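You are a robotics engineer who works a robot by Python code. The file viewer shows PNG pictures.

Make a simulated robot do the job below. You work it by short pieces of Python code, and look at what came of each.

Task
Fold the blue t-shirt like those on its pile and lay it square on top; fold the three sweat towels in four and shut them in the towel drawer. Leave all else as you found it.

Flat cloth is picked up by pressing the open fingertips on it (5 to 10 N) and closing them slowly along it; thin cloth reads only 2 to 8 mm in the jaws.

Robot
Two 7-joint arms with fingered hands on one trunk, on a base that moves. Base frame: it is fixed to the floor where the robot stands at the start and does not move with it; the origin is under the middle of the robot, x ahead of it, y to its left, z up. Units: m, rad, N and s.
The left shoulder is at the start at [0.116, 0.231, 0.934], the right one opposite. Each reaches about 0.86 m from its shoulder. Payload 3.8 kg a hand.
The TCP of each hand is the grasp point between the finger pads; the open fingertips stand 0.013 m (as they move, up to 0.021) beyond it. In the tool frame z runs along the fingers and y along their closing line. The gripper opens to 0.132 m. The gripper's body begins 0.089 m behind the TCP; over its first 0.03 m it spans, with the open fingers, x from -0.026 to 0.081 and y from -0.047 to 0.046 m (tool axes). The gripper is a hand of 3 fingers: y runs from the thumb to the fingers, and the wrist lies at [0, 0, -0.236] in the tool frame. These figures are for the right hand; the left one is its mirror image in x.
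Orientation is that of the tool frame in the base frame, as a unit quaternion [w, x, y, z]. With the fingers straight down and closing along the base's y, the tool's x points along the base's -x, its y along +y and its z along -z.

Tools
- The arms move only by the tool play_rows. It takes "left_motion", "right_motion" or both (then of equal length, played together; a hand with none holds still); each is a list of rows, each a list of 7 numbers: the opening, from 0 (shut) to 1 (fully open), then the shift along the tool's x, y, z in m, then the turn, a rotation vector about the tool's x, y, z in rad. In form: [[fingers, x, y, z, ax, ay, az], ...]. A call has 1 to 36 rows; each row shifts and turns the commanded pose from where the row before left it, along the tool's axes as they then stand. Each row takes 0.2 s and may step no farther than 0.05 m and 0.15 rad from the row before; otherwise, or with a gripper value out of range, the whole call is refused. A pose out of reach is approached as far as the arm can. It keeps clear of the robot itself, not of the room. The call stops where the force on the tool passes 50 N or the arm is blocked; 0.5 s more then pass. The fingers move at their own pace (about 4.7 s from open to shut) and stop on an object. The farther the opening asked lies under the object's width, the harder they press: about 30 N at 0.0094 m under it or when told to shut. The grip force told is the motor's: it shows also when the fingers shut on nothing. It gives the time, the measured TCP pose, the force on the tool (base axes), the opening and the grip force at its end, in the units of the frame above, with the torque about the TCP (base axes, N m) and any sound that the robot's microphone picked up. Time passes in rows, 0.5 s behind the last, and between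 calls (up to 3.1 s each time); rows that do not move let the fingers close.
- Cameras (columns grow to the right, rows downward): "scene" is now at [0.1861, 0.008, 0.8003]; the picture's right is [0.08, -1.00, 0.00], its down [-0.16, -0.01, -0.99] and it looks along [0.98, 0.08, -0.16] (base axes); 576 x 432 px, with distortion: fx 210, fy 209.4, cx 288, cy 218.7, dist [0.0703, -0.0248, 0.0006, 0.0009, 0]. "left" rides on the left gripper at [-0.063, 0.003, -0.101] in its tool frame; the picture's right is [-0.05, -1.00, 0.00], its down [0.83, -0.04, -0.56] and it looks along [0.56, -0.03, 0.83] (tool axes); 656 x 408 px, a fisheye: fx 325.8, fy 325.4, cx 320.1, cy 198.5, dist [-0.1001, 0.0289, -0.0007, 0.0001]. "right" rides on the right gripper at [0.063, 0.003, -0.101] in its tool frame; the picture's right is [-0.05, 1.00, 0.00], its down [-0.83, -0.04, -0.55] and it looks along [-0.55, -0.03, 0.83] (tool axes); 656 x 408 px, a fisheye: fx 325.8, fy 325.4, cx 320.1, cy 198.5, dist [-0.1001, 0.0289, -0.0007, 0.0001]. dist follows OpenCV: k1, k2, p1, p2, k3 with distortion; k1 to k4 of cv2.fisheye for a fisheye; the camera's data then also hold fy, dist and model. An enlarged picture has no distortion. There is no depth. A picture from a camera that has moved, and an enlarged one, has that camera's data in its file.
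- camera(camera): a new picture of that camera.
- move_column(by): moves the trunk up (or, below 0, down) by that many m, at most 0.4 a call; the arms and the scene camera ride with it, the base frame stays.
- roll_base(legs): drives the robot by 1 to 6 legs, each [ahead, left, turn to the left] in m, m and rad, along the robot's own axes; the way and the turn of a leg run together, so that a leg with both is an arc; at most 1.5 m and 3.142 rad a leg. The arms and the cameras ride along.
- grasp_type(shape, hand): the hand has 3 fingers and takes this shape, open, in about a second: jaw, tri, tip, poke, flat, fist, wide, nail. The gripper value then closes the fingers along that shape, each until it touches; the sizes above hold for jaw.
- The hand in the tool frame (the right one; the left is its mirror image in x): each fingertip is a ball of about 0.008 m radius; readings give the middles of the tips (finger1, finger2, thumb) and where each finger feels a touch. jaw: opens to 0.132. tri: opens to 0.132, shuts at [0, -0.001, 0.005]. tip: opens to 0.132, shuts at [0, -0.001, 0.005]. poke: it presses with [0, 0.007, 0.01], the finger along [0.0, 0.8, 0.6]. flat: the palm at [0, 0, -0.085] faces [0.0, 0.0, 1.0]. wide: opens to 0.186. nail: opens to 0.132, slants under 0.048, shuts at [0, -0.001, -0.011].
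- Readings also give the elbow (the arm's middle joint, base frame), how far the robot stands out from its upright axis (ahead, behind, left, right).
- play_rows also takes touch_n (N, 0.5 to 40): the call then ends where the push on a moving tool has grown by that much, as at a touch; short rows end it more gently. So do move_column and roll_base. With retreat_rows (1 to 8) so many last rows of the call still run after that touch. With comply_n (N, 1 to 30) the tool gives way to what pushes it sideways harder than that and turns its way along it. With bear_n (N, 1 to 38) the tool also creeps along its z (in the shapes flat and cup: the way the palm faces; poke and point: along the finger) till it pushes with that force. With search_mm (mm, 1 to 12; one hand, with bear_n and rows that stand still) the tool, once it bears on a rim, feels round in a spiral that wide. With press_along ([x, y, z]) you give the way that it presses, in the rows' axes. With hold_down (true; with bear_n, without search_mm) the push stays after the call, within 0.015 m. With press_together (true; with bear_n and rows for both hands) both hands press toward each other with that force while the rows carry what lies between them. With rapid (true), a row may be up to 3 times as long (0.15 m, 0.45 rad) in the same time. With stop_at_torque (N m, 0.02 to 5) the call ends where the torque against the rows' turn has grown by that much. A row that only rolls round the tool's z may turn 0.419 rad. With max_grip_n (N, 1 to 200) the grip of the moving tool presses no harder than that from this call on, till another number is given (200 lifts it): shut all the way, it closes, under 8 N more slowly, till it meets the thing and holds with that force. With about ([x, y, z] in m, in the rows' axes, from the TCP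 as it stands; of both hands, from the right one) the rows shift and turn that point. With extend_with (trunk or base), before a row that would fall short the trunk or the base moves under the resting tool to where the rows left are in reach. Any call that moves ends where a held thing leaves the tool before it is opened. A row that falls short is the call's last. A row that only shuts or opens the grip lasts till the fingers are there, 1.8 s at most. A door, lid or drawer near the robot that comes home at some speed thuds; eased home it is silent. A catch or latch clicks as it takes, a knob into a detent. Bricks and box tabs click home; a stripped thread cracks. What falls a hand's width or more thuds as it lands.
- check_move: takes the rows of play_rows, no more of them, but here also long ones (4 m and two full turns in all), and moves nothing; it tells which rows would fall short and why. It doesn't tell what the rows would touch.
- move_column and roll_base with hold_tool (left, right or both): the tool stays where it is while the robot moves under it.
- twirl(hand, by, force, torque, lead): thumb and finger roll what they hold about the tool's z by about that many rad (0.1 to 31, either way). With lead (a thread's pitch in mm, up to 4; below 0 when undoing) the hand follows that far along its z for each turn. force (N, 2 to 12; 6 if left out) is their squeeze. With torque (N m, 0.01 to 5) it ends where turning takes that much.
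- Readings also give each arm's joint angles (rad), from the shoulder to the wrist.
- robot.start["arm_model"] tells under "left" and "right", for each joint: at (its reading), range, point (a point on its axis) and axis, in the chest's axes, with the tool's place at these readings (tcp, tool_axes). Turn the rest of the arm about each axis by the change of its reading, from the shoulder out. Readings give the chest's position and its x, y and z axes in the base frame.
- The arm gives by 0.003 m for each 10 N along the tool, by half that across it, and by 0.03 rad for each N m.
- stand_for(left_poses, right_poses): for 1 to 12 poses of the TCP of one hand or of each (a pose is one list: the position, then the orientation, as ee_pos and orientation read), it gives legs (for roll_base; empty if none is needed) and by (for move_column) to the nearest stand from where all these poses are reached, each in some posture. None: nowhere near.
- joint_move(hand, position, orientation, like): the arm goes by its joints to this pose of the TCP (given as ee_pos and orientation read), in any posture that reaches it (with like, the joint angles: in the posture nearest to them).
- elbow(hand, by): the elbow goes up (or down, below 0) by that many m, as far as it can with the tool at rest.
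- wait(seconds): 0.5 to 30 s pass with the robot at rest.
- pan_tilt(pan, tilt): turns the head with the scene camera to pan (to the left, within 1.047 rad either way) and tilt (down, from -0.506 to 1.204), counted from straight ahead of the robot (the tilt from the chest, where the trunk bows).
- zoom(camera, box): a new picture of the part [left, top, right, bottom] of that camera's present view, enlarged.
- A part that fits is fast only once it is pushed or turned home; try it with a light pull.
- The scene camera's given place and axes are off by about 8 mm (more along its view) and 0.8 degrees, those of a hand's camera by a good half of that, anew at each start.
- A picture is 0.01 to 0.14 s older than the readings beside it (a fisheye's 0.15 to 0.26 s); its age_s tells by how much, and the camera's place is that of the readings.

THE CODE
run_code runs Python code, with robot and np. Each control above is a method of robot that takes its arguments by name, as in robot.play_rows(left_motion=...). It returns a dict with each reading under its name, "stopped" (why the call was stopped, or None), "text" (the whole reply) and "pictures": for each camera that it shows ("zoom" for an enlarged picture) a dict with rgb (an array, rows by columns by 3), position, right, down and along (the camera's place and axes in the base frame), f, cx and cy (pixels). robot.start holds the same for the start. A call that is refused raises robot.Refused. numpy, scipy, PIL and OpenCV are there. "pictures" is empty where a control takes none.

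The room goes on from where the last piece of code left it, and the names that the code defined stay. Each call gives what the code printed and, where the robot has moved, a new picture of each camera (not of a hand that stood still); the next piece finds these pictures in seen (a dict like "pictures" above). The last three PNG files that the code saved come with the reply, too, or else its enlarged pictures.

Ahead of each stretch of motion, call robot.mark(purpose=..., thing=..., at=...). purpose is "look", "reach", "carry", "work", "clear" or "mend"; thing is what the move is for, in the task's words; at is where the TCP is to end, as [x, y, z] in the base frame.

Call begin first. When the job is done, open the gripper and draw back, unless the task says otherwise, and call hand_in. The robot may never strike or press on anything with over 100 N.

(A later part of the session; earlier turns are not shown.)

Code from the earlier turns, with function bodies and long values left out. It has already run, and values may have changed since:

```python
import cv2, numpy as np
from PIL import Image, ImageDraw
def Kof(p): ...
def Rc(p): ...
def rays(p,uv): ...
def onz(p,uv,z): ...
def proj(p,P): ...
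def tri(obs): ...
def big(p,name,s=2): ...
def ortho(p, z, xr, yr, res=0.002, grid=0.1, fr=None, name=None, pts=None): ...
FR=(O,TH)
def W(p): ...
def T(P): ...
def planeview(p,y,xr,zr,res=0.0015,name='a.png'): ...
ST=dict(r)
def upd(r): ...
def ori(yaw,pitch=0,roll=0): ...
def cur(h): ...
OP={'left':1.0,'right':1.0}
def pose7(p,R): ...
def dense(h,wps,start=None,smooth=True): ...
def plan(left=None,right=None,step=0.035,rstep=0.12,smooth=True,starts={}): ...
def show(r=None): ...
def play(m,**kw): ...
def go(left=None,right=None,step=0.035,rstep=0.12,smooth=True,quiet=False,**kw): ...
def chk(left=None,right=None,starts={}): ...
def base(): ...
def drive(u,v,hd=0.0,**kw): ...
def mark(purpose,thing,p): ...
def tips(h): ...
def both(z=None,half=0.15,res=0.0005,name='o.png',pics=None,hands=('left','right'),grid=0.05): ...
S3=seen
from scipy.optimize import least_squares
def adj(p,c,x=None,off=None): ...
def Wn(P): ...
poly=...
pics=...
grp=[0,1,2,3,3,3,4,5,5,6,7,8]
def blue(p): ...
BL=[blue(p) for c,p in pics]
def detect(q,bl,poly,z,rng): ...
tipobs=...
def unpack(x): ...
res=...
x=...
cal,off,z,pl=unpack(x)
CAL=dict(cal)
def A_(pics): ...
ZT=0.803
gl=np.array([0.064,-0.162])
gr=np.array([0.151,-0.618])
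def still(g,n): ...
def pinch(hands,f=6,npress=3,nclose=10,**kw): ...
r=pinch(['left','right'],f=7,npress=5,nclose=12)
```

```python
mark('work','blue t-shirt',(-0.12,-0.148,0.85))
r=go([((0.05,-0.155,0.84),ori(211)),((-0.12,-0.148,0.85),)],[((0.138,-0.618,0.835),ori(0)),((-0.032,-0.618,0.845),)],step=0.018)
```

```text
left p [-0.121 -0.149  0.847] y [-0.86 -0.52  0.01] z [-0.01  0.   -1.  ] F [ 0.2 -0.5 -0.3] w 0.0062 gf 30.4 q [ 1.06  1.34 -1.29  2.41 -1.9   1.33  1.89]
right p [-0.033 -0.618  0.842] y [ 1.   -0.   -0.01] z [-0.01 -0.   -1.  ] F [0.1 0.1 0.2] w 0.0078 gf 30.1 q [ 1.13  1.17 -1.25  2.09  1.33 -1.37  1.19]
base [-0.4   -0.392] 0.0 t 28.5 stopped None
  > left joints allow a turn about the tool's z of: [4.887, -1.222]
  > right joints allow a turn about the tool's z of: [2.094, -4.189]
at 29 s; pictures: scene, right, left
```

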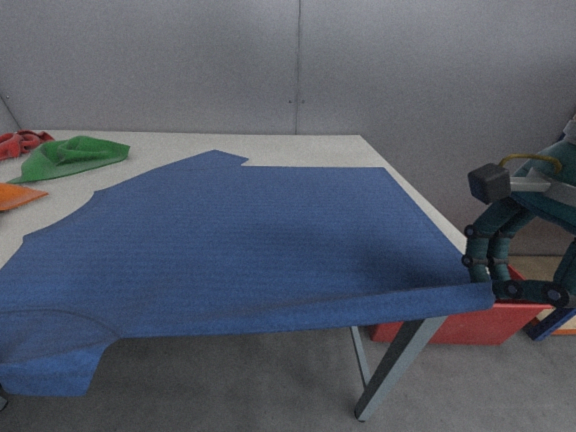

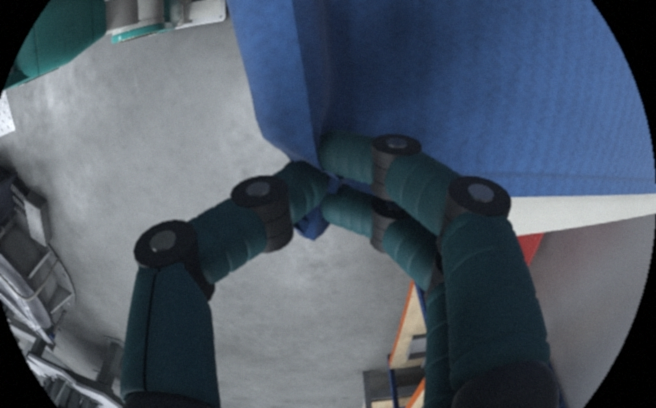

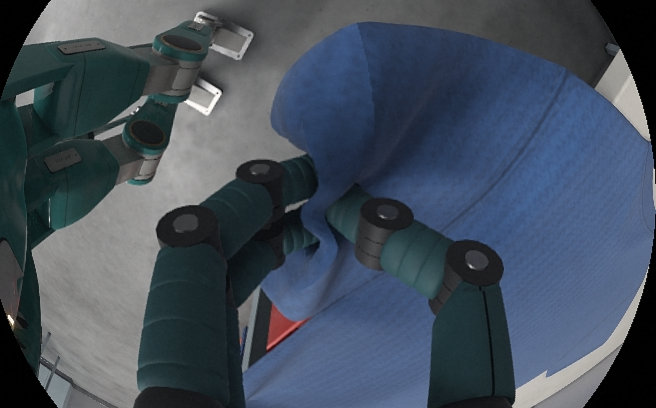

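```python
S4=A_(seen)
def zm(c,box=None):
    if box is None: box=[0,0,656,408]
    return adj(robot.zoom(camera=c,box=box)['pictures']['zoom'],c)
ortho(S4['scene'],ZT,(-0.1,0.8),(-0.75,0.3),res=0.001,fr=FR,name='o1.png');
L5=zm('left')
def sideview(p,v,ur,zr,res=0.001,name='a.png'):
    zs=np.arange(zr[1],zr[0],-res); xs=np.arange(ur[0],ur[1],res)
    Z,X=np.meshgrid(zs,xs,indexing='ij'); P=Wn(np.c_[X.ravel(),np.full(X.size,v),Z.ravel()])
    uv=proj(p,P).astype(np.float32).reshape(X.shape+(2,))
    im=cv2.remap(np.ascontiguousarray(p['rgb']),uv[...,0],uv[...,1],cv2.INTER_CUBIC)
    im=np.clip(255*(im/255.)**0.6,0,255).astype(np.uint8)
    for g in np.arange(zr[0],zr[1],0.05):
        v_=int((zr[1]-g)/res); cv2.line(im,(0,v_),(im.shape[1],v_),(255,255,0),1); cv2.putText(im,'%.2f'%g,(1,v_-2),0,0.4,(255,255,0),1)
    for g in np.arange(ur[0],ur[1],0.05):
        u=int((g-ur[0])/res); cv2.line(im,(u,0),(u,im.shape[0]),(255,255,0),1); cv2.putText(im,'%.2f'%g,(u+2,11),0,0.4,(255,255,0),1)
    Image.fromarray(im).save(name)
sideview(L5,-0.392,(-0.6,0.0),(0.4,1.15))
Image.fromarray(L5['rgb']).save('b.png')
```

```text
at 29 s; pictures: o1.png, a.png, b.png
```

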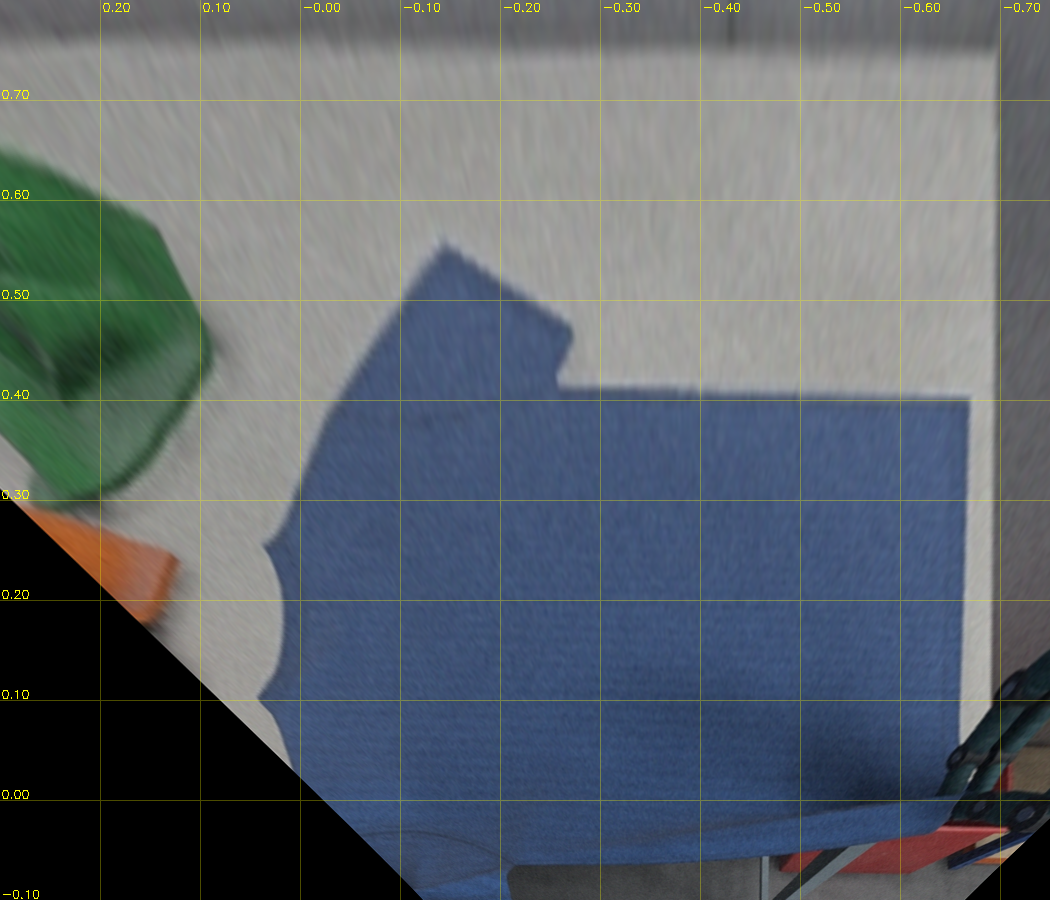

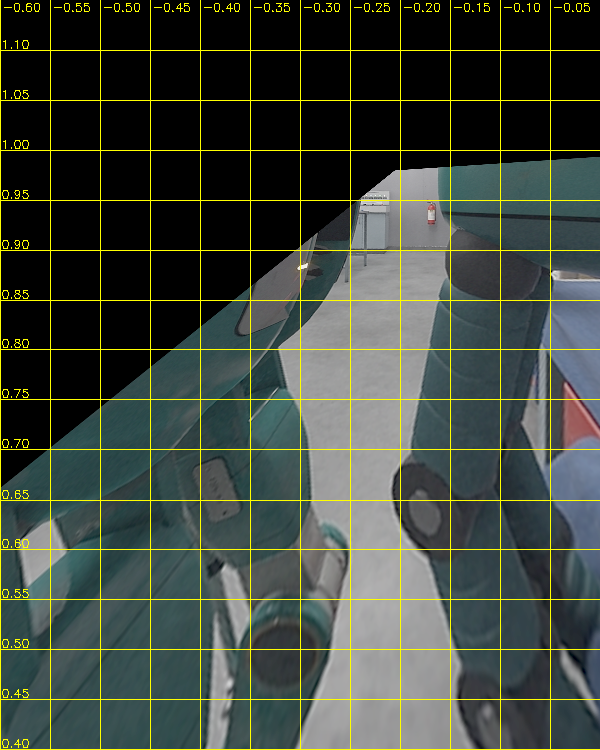

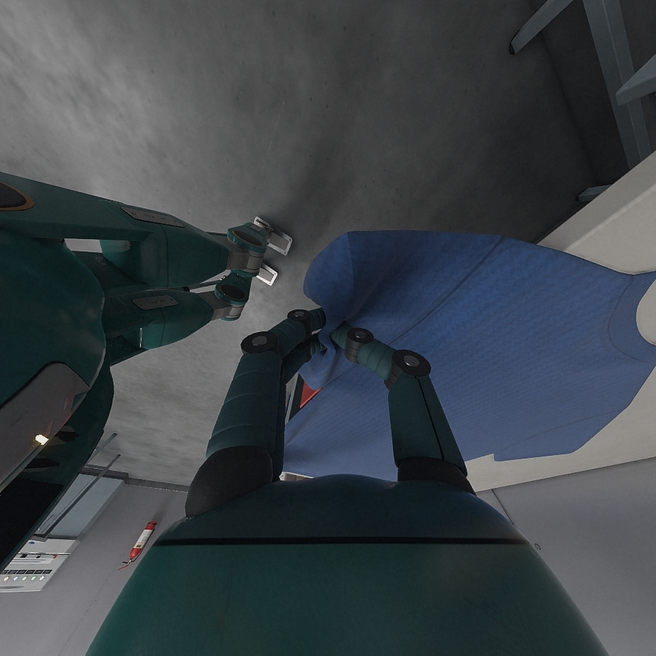

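```python
Lw=[((-0.13,-0.148,0.862),ori(209)),((-0.075,-0.148,0.915),ori(196)),((0.02,-0.148,0.942),ori(180)),((0.11,-0.148,0.912),ori(163)),((0.158,-0.148,0.842),ori(149))]
Rw=[((-0.032,-0.618,0.844),ori(0)),((-0.012,-0.618,0.856),ori(0,-6)),((0.018,-0.618,0.860),ori(0,-14)),((0.045,-0.618,0.852),ori(0,-22)),((0.060,-0.618,0.838),ori(0,-28))]
chk(Lw,Rw)
```

```text
9 every row is in reach
left fingertips at the last pose, as now bent (base frame): [[0.706, -0.173, 0.84], [0.688, -0.189, 0.839], [0.705, -0.189, 0.842]]
right fingertips at the last pose, as now bent (base frame): [[0.485, -0.6, 0.832], [0.479, -0.623, 0.832], [0.472, -0.609, 0.84]]
at 29 s; pictures: scene
```

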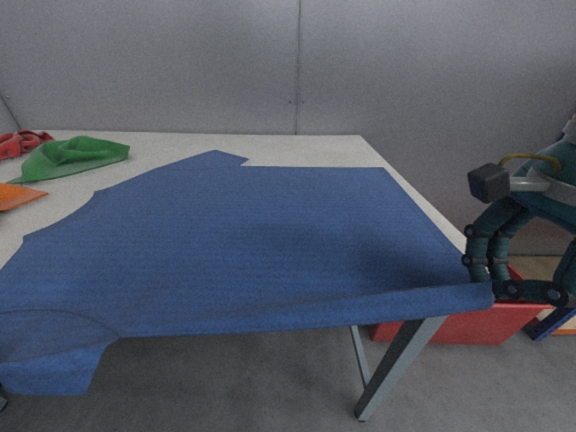

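```python
mark('work','blue t-shirt',(0.158,-0.148,0.842))
r=go(Lw,Rw,step=0.022,rstep=0.08)
```

```text
left p [ 0.158 -0.148  0.843] y [-0.86  0.51 -0.  ] z [ 0.  0. -1.] F [-0.2 -0.3 -0.2] w 0.0062 gf 30.1 q [ 1.32  0.84 -1.26  1.22 -1.67  1.37  0.1 ]
right p [ 0.06  -0.618  0.839] y [ 0.88  0.   -0.47] z [-0.47 -0.   -0.88] F [-0.3  0.5  0.2] w 0.0066 gf 30.1 q [ 1.3   0.73 -1.27  1.06  1.72 -1.75  0.59]
base [-0.401 -0.392] 0.0 t 32.9 stopped None
  > left joints allow a turn about the tool's z of: [2.967, -2.967]
  > right joints allow a turn about the tool's z of: [2.443, -3.491]
at 33 s; pictures: scene, right, left
```

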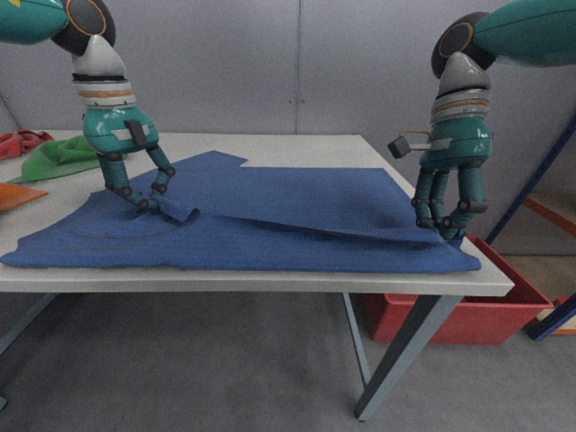

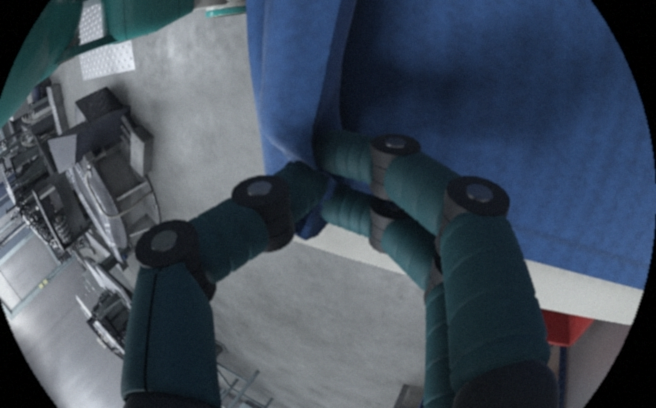

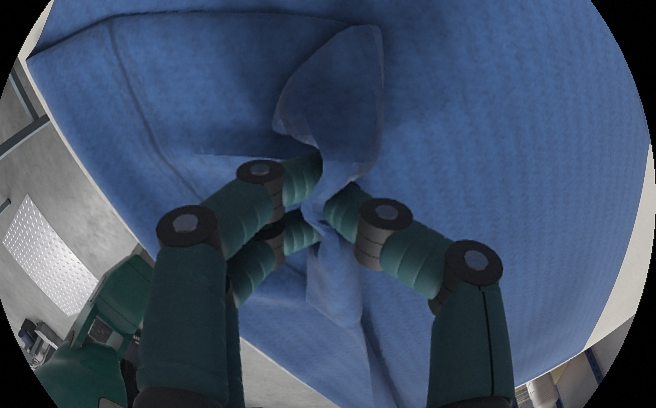

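```python
S5=A_(seen)
ortho(S5['scene'],ZT+0.005,(-0.1,0.6),(-0.75,0.2),res=0.001,fr=FR,name='o1.png');
Image.fromarray(zm('scene',[330,130,530,280])['rgb']).save('a.png')
Image.fromarray(zm('scene',[0,130,240,300])['rgb']).save('b.png')
```

```text
at 33 s; pictures: o1.png, a.png, b.png
```

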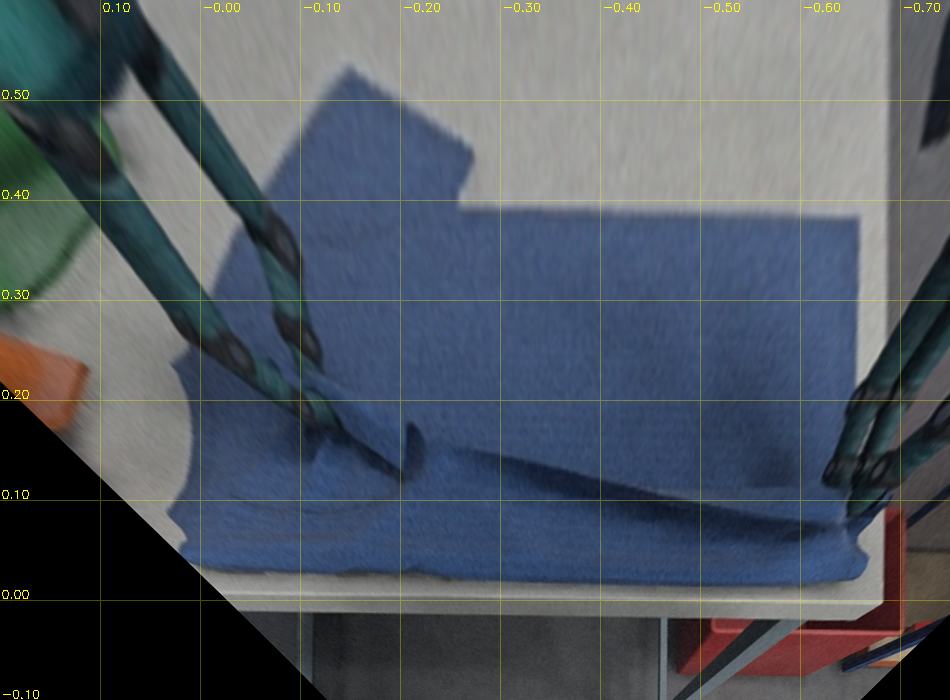

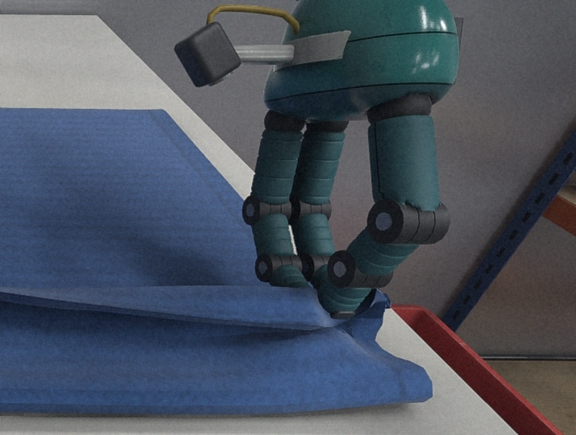

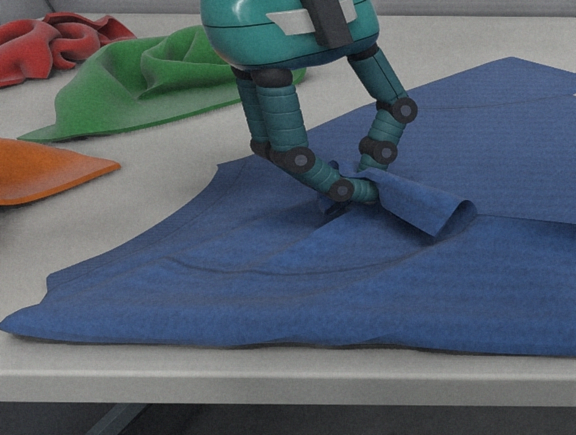

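```python
mark('clear','blue t-shirt',(0.205,-0.185,0.84))
r=play({'left_motion':still(0.25,5),'right_motion':still(0.25,5)})
r=go([((0.185,-0.165,0.836),ori(149),0.3),((0.205,-0.185,0.836),None,0.3)],[((0.10,-0.618,0.834),ori(0,-14),0.3),((0.15,-0.618,0.834),ori(0),0.3)],step=0.015)
```

```text
left p [ 0.205 -0.186  0.836] y [-0.85  0.52  0.  ] z [-0. -0. -1.] F [0.2 0.2 0.1] w 0.0398 gf 0.1 q [ 1.39  0.6  -1.27  0.82 -1.66  1.38 -0.06]
right p [ 0.151 -0.618  0.834] y [ 1. -0. -0.] z [-0. -0. -1.] F [ 0.1 -0.1 -0.1] w 0.0398 gf 0.1 q [ 1.31  0.82 -1.27  1.24  1.46 -1.37  0.69]
base [-0.401 -0.392] 0.0 t 36.9 stopped None
  > left joints allow a turn about the tool's z of: [2.793, -2.967]
  > right joints allow a turn about the tool's z of: [2.269, -3.665]
at 37 s; pictures: scene, right, left
```

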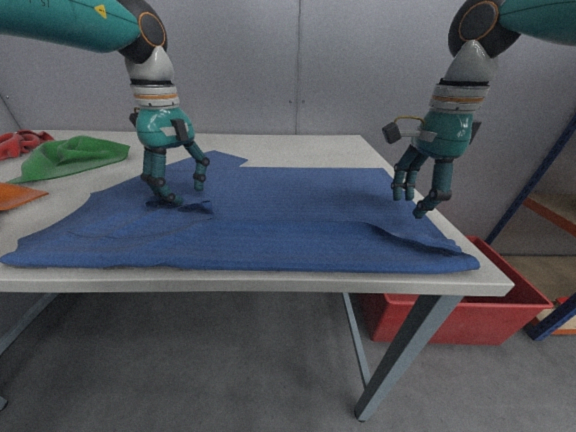

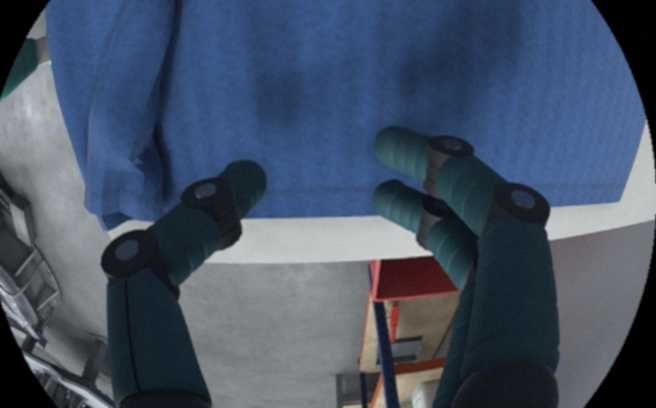

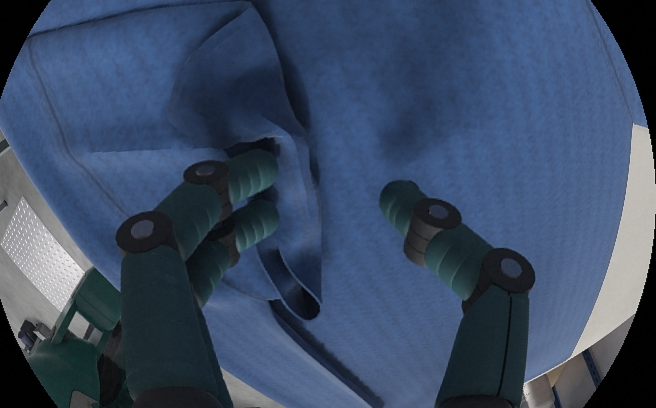

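```python
S6=A_(seen)
Image.fromarray(zm('scene',[350,180,490,285])['rgb']).save('a.png')
Image.fromarray(zm('scene',[120,160,240,250])['rgb']).save('b.png')
pz={'left':zm('left',[120,0,520,400]),'right':zm('right',[60,0,420,400])}
both(z=0.812,pics=pz,half=0.17)
```

```text
at 38 s; pictures: a.png, b.png, o.png
```

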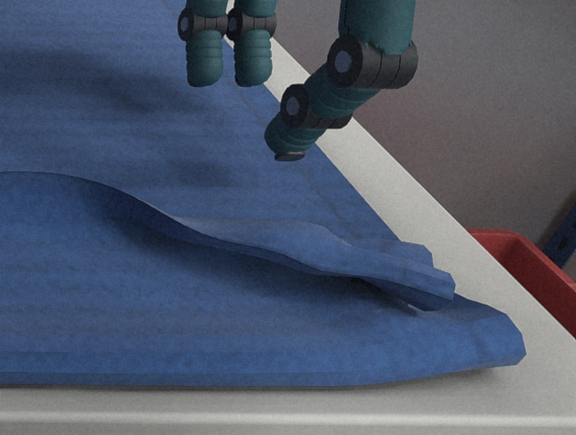

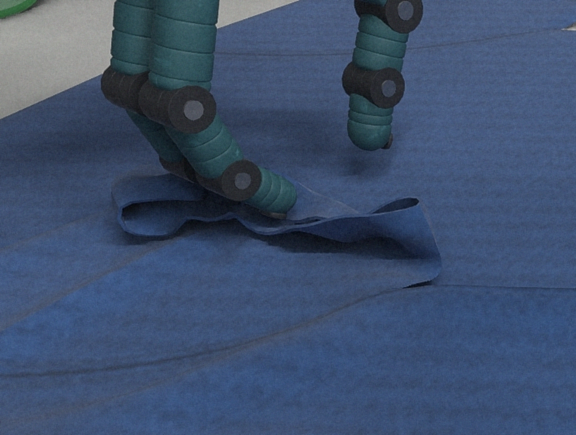

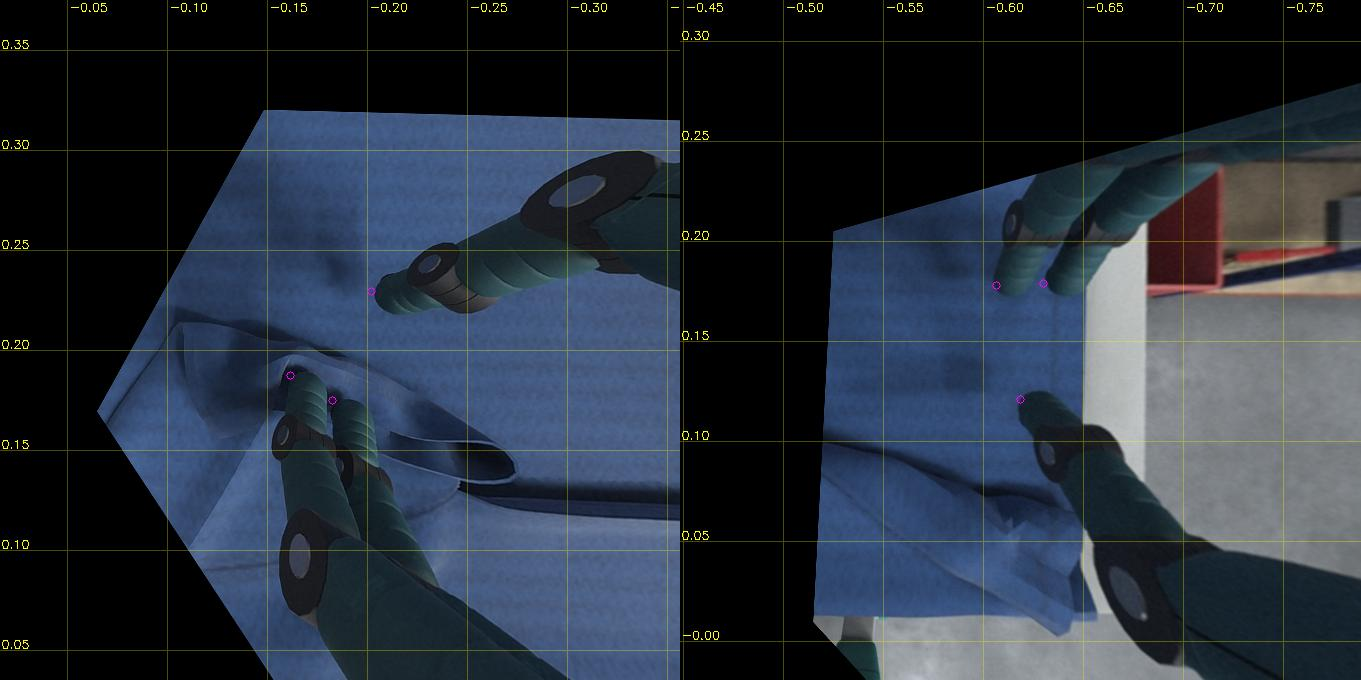

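```python
sz=zm('scene',[350,180,490,285])
def px(p,uvz): return proj(p,W(uvz))[0]
X,e=tri([(sz,(452,297)),(pz['right'],px(pz['right'],(0.003,-0.638,0.812)))]); print(T(X),e)
X,e=tri([(sz,(524,358)),(pz['right'],px(pz['right'],(0.011,-0.657,0.812)))]); print(T(X),e)
for uv in[(350,275),(250,252),(180,240),(120,195),(30,172)]:
    print(uv,[np.round(T(onz(sz,[uv],z))[0],3) for z in(0.815,0.825,0.835)])
Image.fromarray(np.clip(pz['right']['rgb']*1.6,0,255).astype(np.uint8)).save('a.png')
```

```text
[ 0.0285 -0.624   0.8331] [array([-0.1,  0. ]), array([-0. ,  0.1])]
[ 0.0176 -0.6512  0.8164] [array([ 6., -2.]), array([ 0.7, -3.1])]
(350, 275) [array([ 0.058, -0.614,  0.815]), array([ 0.048, -0.604,  0.825]), array([ 0.037, -0.594,  0.835])]
(250, 252) [array([ 0.071, -0.582,  0.815]), array([ 0.06 , -0.574,  0.825]), array([ 0.049, -0.565,  0.835])]
(180, 240) [array([ 0.078, -0.558,  0.815]), array([ 0.067, -0.551,  0.825]), array([ 0.055, -0.543,  0.835])]
(120, 195) [array([ 0.106, -0.544,  0.815]), array([ 0.094, -0.538,  0.825]), array([ 0.081, -0.531,  0.835])]
(30, 172) [array([ 0.122, -0.511,  0.815]), array([ 0.109, -0.506,  0.825]), array([ 0.096, -0.5  ,  0.835])]
at 38 s; pictures: a.png
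```

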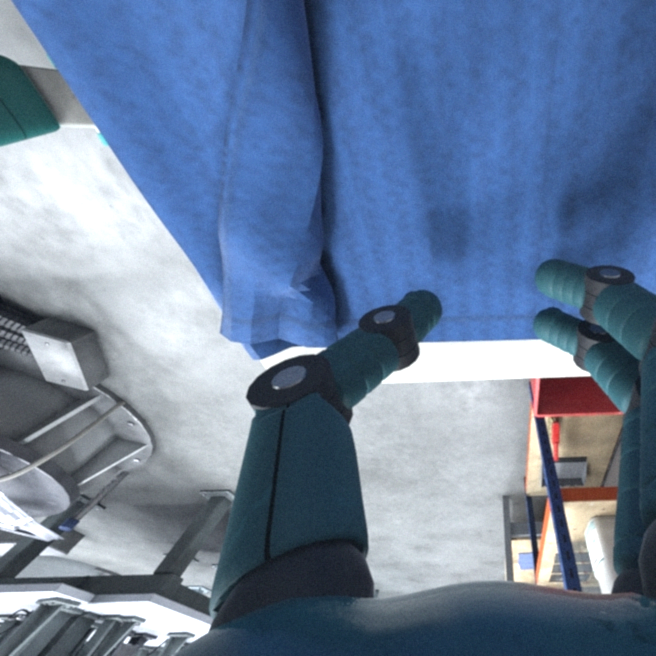

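```python
def at_tip(p,R,g,which='thumb'):
    y=(0.0085+0.0665*g)*(-1 if which=='thumb' else 1)
    return np.array(p)-R.apply([0,y,0.005])
Rr=ori(-15,10)
mark('mend','blue t-shirt',at_tip((0.135,-0.628,0.822),Rr,0.4))
Rw=[(at_tip(p,Rr,0.4),Rr,0.4) for p in[(0.09,-0.58,0.862),(0.027,-0.555,0.856),(0.027,-0.558,0.823),(0.06,-0.595,0.821),(0.135,-0.625,0.820)]]
r=go(None,Rw,step=0.015)
```

```text
left p [ 0.205 -0.186  0.836] y [-0.85  0.52  0.  ] z [-0. -0. -1.] F [-0.1  0.2  0. ] w 0.0398 gf 0.0 q [ 1.4   0.6  -1.27  0.82 -1.66  1.38 -0.06]
right p [ 0.167 -0.634  0.831] y [ 0.95 -0.25  0.17] z [ 0.17  0.   -0.98] F [-0.4  0.1 -0.3] w 0.053 gf 0.0 q [ 1.26  0.91 -1.26  1.38  1.32 -1.22  1.02]
base [-0.401 -0.392] 0.0 t 42.0 stopped None
  > right joints allow a turn about the tool's z of: [3.316, -4.014]
at 42 s; pictures: scene, right
```

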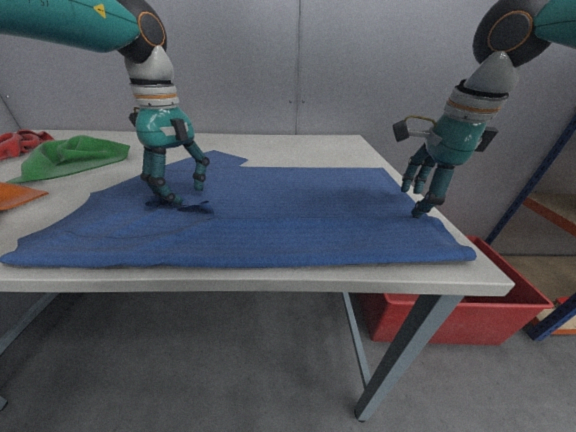

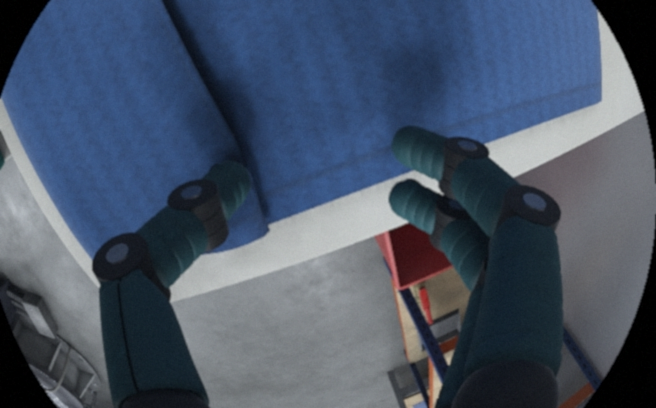

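```python
S7=A_(seen)
a=zm('left',[150,30,400,330]); Image.fromarray(np.clip(a['rgb']*1.7,0,255).astype(np.uint8)).save('a.png')
b=zm('scene',[135,175,225,235]); Image.fromarray(np.clip(b['rgb']*1.7,0,255).astype(np.uint8)).save('b.png')
ortho(S7['scene'],ZT+0.005,(-0.1,0.6),(-0.75,0.2),res=0.001,fr=FR,name='o1.png');
```

```text
at 42 s; pictures: a.png, b.png, o1.png
```

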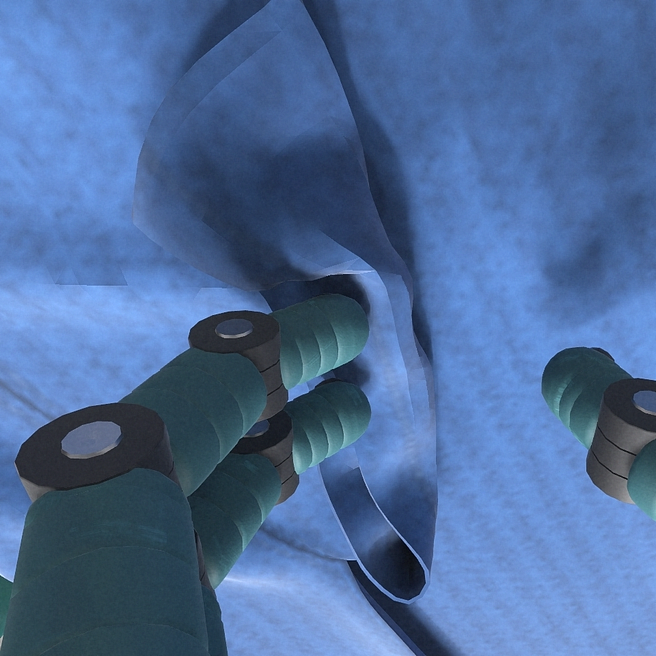

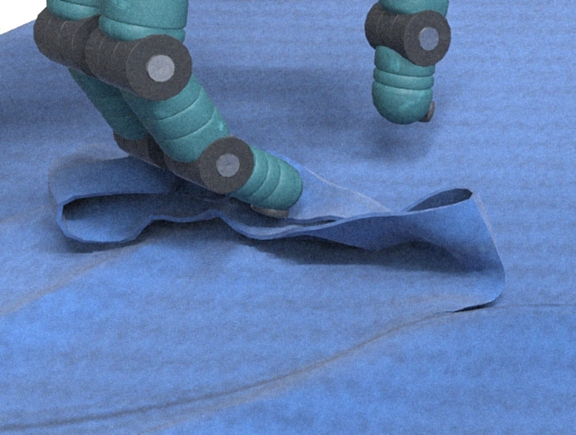

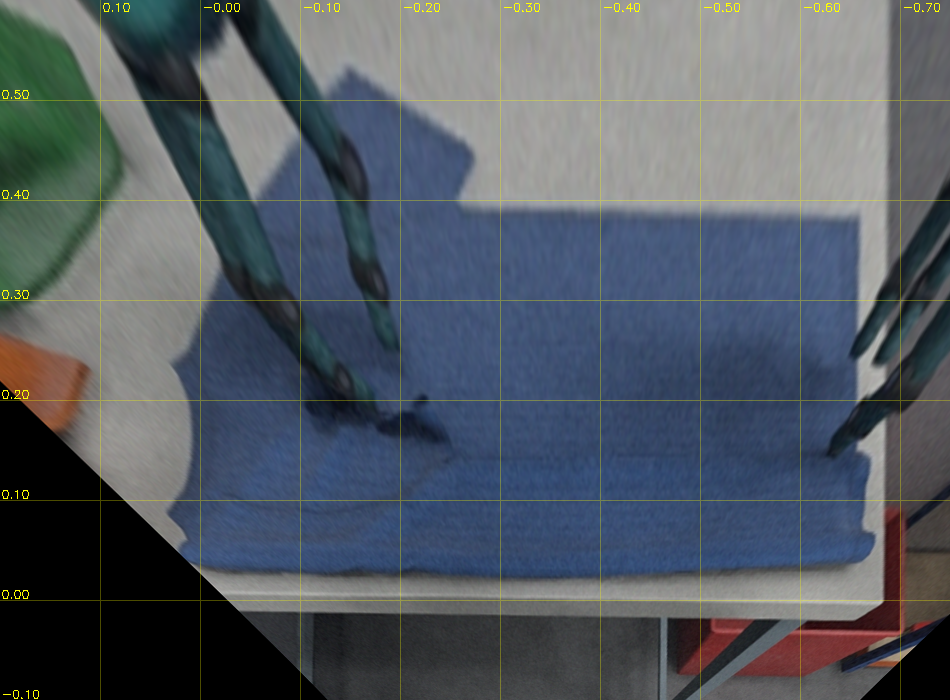

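```python
Rl=ori(165,10)
mark('mend','blue t-shirt',at_tip((0.165,-0.148,0.822),Rl,0.4,'f'))
Lw=[(at_tip(p,Rl,0.4,'f'),Rl,0.4) for p in[(0.165,-0.16,0.858),(0.115,-0.138,0.85),(0.118,-0.138,0.822),(0.165,-0.148,0.821)]]
r=go(Lw,None,step=0.015)
b=zm('scene',[115,165,235,245]); Image.fromarray(np.clip(b['rgb']*1.7,0,255).astype(np.uint8)).save('b.png')
```

```text
left p [ 0.198 -0.157  0.832] y [-0.95  0.26 -0.17] z [ 0.17  0.   -0.98] F [-0.   0.1  0. ] w 0.053 gf 0.1 q [ 1.31  0.81 -1.27  1.2  -1.8   1.23  0.42]
right p [ 0.167 -0.634  0.831] y [ 0.95 -0.26  0.17] z [ 0.17  0.   -0.98] F [-0.1  0.3 -0.1] w 0.053 gf 0.1 q [ 1.26  0.91 -1.26  1.38  1.31 -1.22  1.03]
base [-0.401 -0.392] 0.0 t 45.0 stopped None
  > left joints allow a turn about the tool's z of: [3.316, -2.618]
at 45 s; pictures: scene, left, b.png
```

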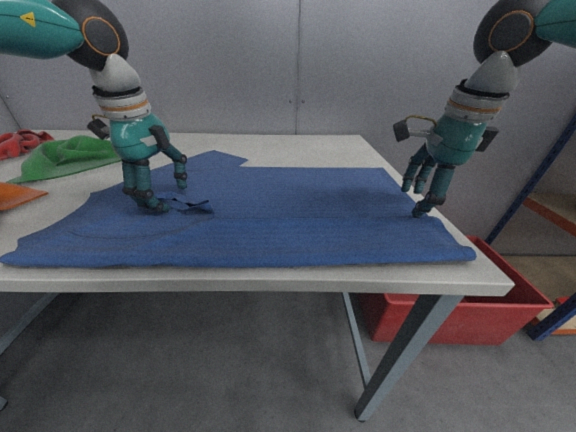

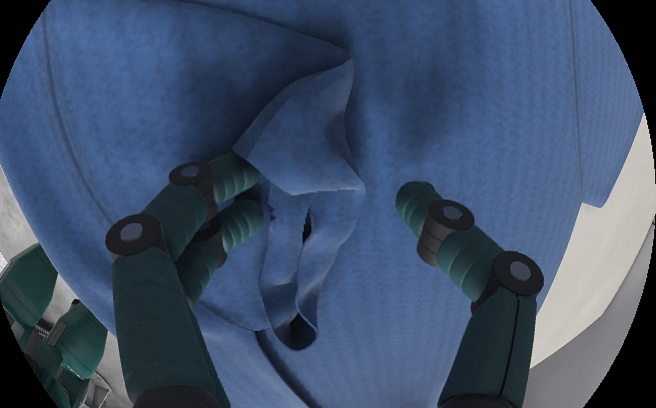

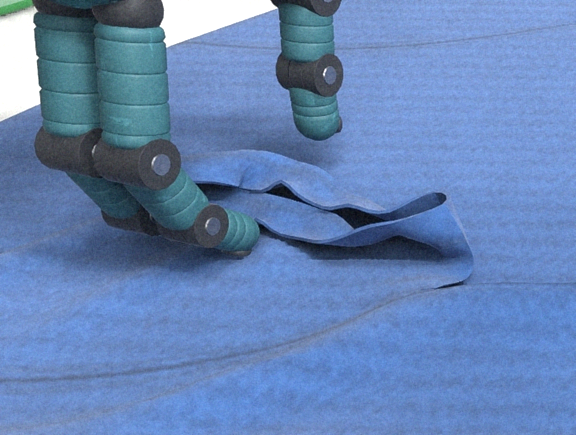

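```python
mark('reach','blue t-shirt',(0.44,-0.157,0.832))
r=drive(-0.16,-0.392)
r=upd(robot.pan_tilt(pan=0.0,tilt=0.95))
```

```text
left p [ 0.434 -0.157  0.833] y [-0.95  0.26 -0.17] z [ 0.17  0.   -0.98] F [0.  0.  0.1] w 0.053 gf 0.0 q [ 1.31  0.81 -1.27  1.2  -1.8   1.23  0.42]
right p [ 0.404 -0.634  0.831] y [ 0.95 -0.25  0.17] z [ 0.18  0.   -0.98] F [ 0.2 -0.2  0.2] w 0.053 gf 0.1 q [ 1.26  0.91 -1.26  1.38  1.31 -1.22  1.02]
base [-0.158 -0.391] 0.002 t 52.0 stopped None
at 53 s; pictures: scene, right, left
```

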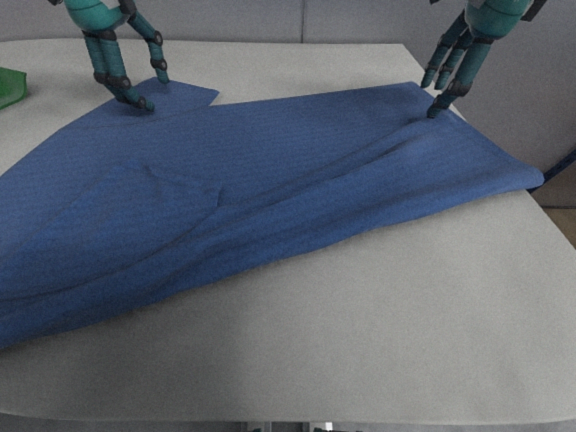

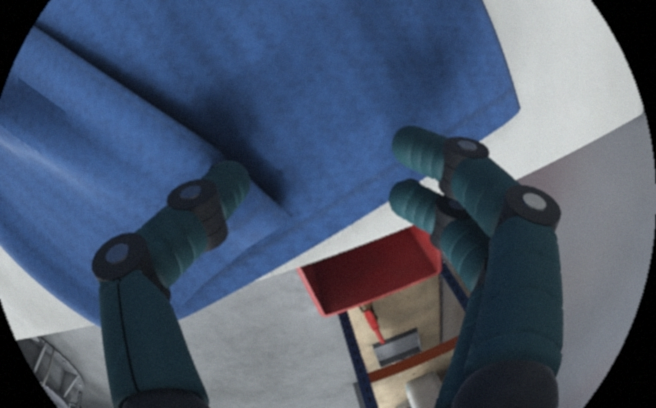

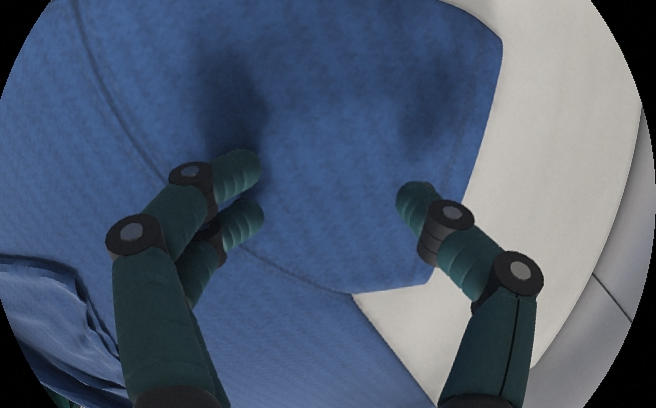

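```python
S8=A_(seen)
ortho(S8['scene'],ZT+0.005,(-0.1,0.7),(-0.85,0.2),res=0.001,fr=FR,name='o1.png');
pz={'left':zm('left'),'right':zm('right')}
both(z=0.808,pics=pz,half=0.25,res=0.0008)
b=zm('scene',[340,40,560,205]); Image.fromarray(np.clip(b['rgb']*1.5,0,255).astype(np.uint8)).save('b.png')
```

```text
at 53 s; pictures: o1.png, o.png, b.png
```

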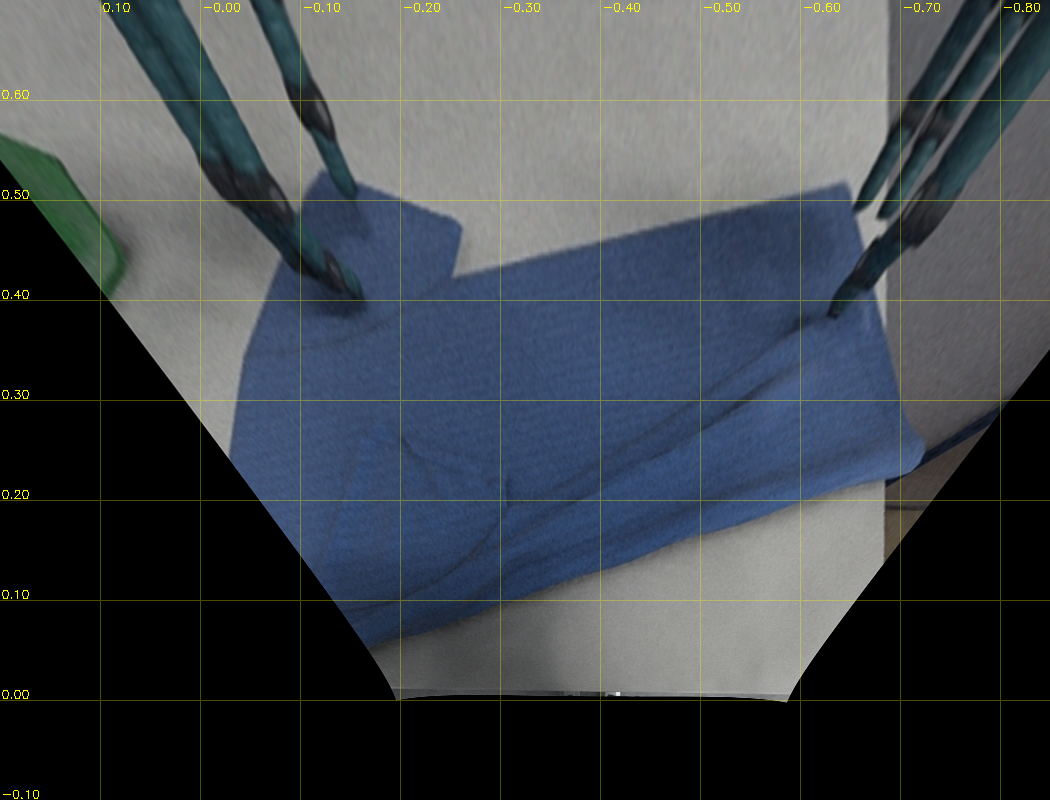

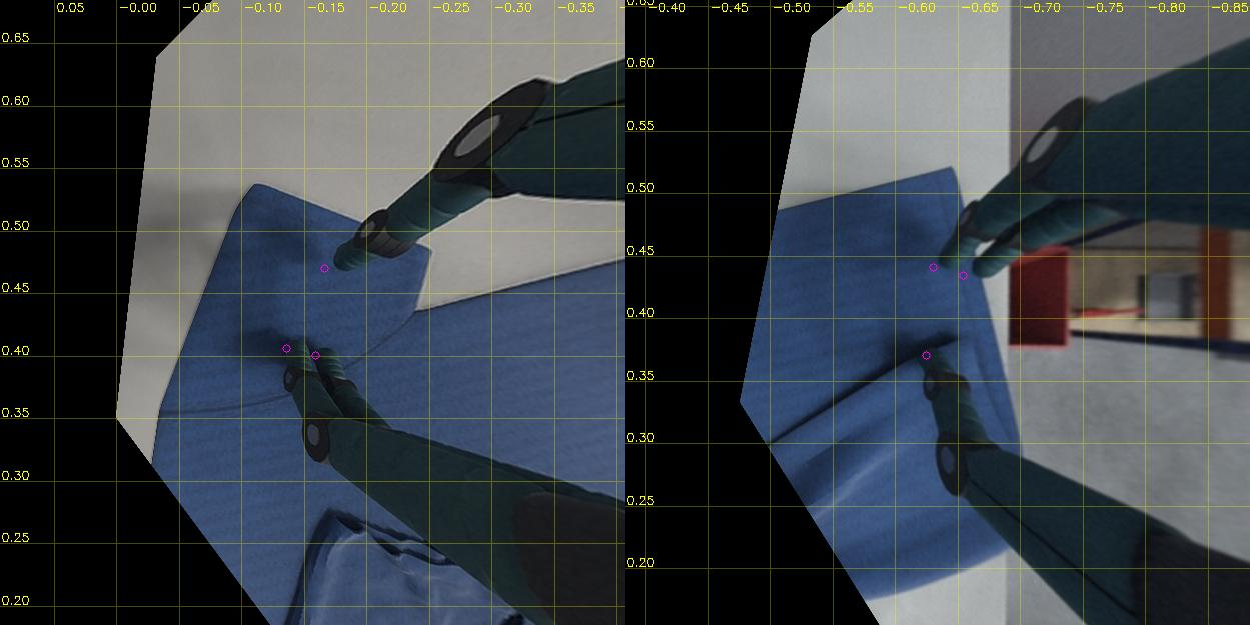

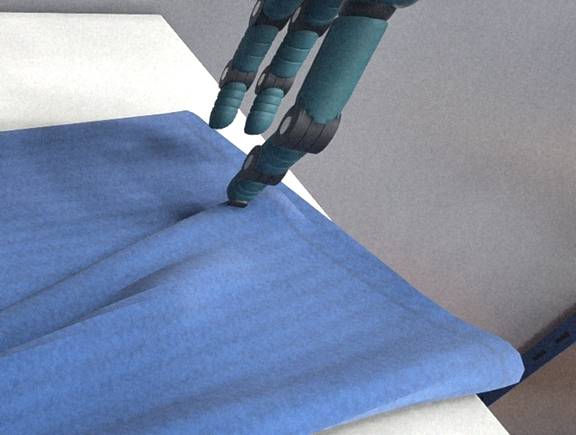

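```python
mark('mend','blue t-shirt',(0.272,-0.617,0.85))
r=go([((0.434,-0.157,0.86),),((0.46,-0.165,0.875),ori(160))],[((0.395,-0.634,0.865),None,0.3),((0.272,-0.617,0.86),ori(13),0.3)],step=0.02)
S9=A_(seen)
```

```text
left p [ 0.46  -0.165  0.876] y [-0.94  0.34  0.  ] z [ 0.  0. -1.] F [-0.1  0.1  0.1] w 0.053 gf 0.1 q [ 1.46  0.61 -1.24  0.72 -1.64  1.45  0.04]
right p [ 0.272 -0.618  0.861] y [0.97 0.23 0.  ] z [ 0. -0. -1.] F [ 0.1 -0.8  0.4] w 0.0394 gf 0.1 q [ 1.26  1.1  -1.28  1.86  1.43 -1.37  0.81]
base [-0.157 -0.391] 0.002 t 55.3 stopped None
  > left joints allow a turn about the tool's z of: [2.967, -2.967]
  > right joints allow a turn about the tool's z of: [2.269, -3.84]
at 55 s; pictures: scene, right, left
```

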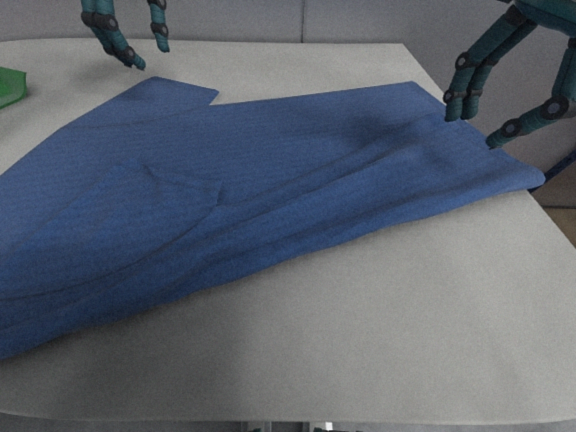

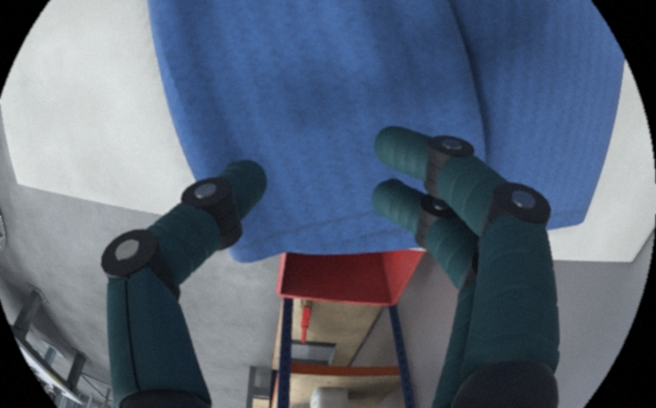

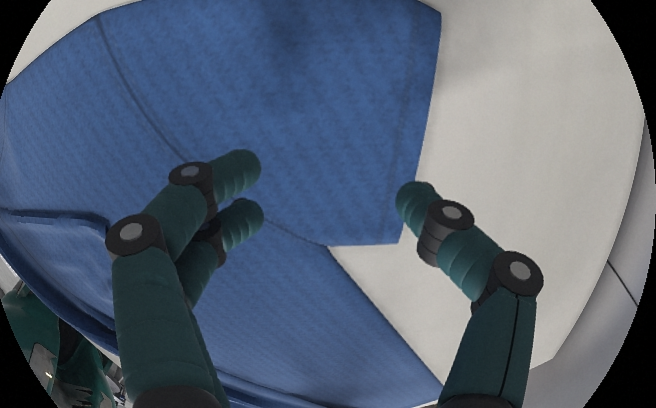

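```python
S9=A_(seen)
ortho(S9['scene'],ZT+0.005,(-0.1,0.7),(-0.85,0.2),res=0.001,fr=FR,name='o1.png');
pz={'left':zm('left'),'right':zm('right')}
both(z=0.81,pics=pz,half=0.28,res=0.0008)
```

```text
at 55 s; pictures: o1.png, o.png
```

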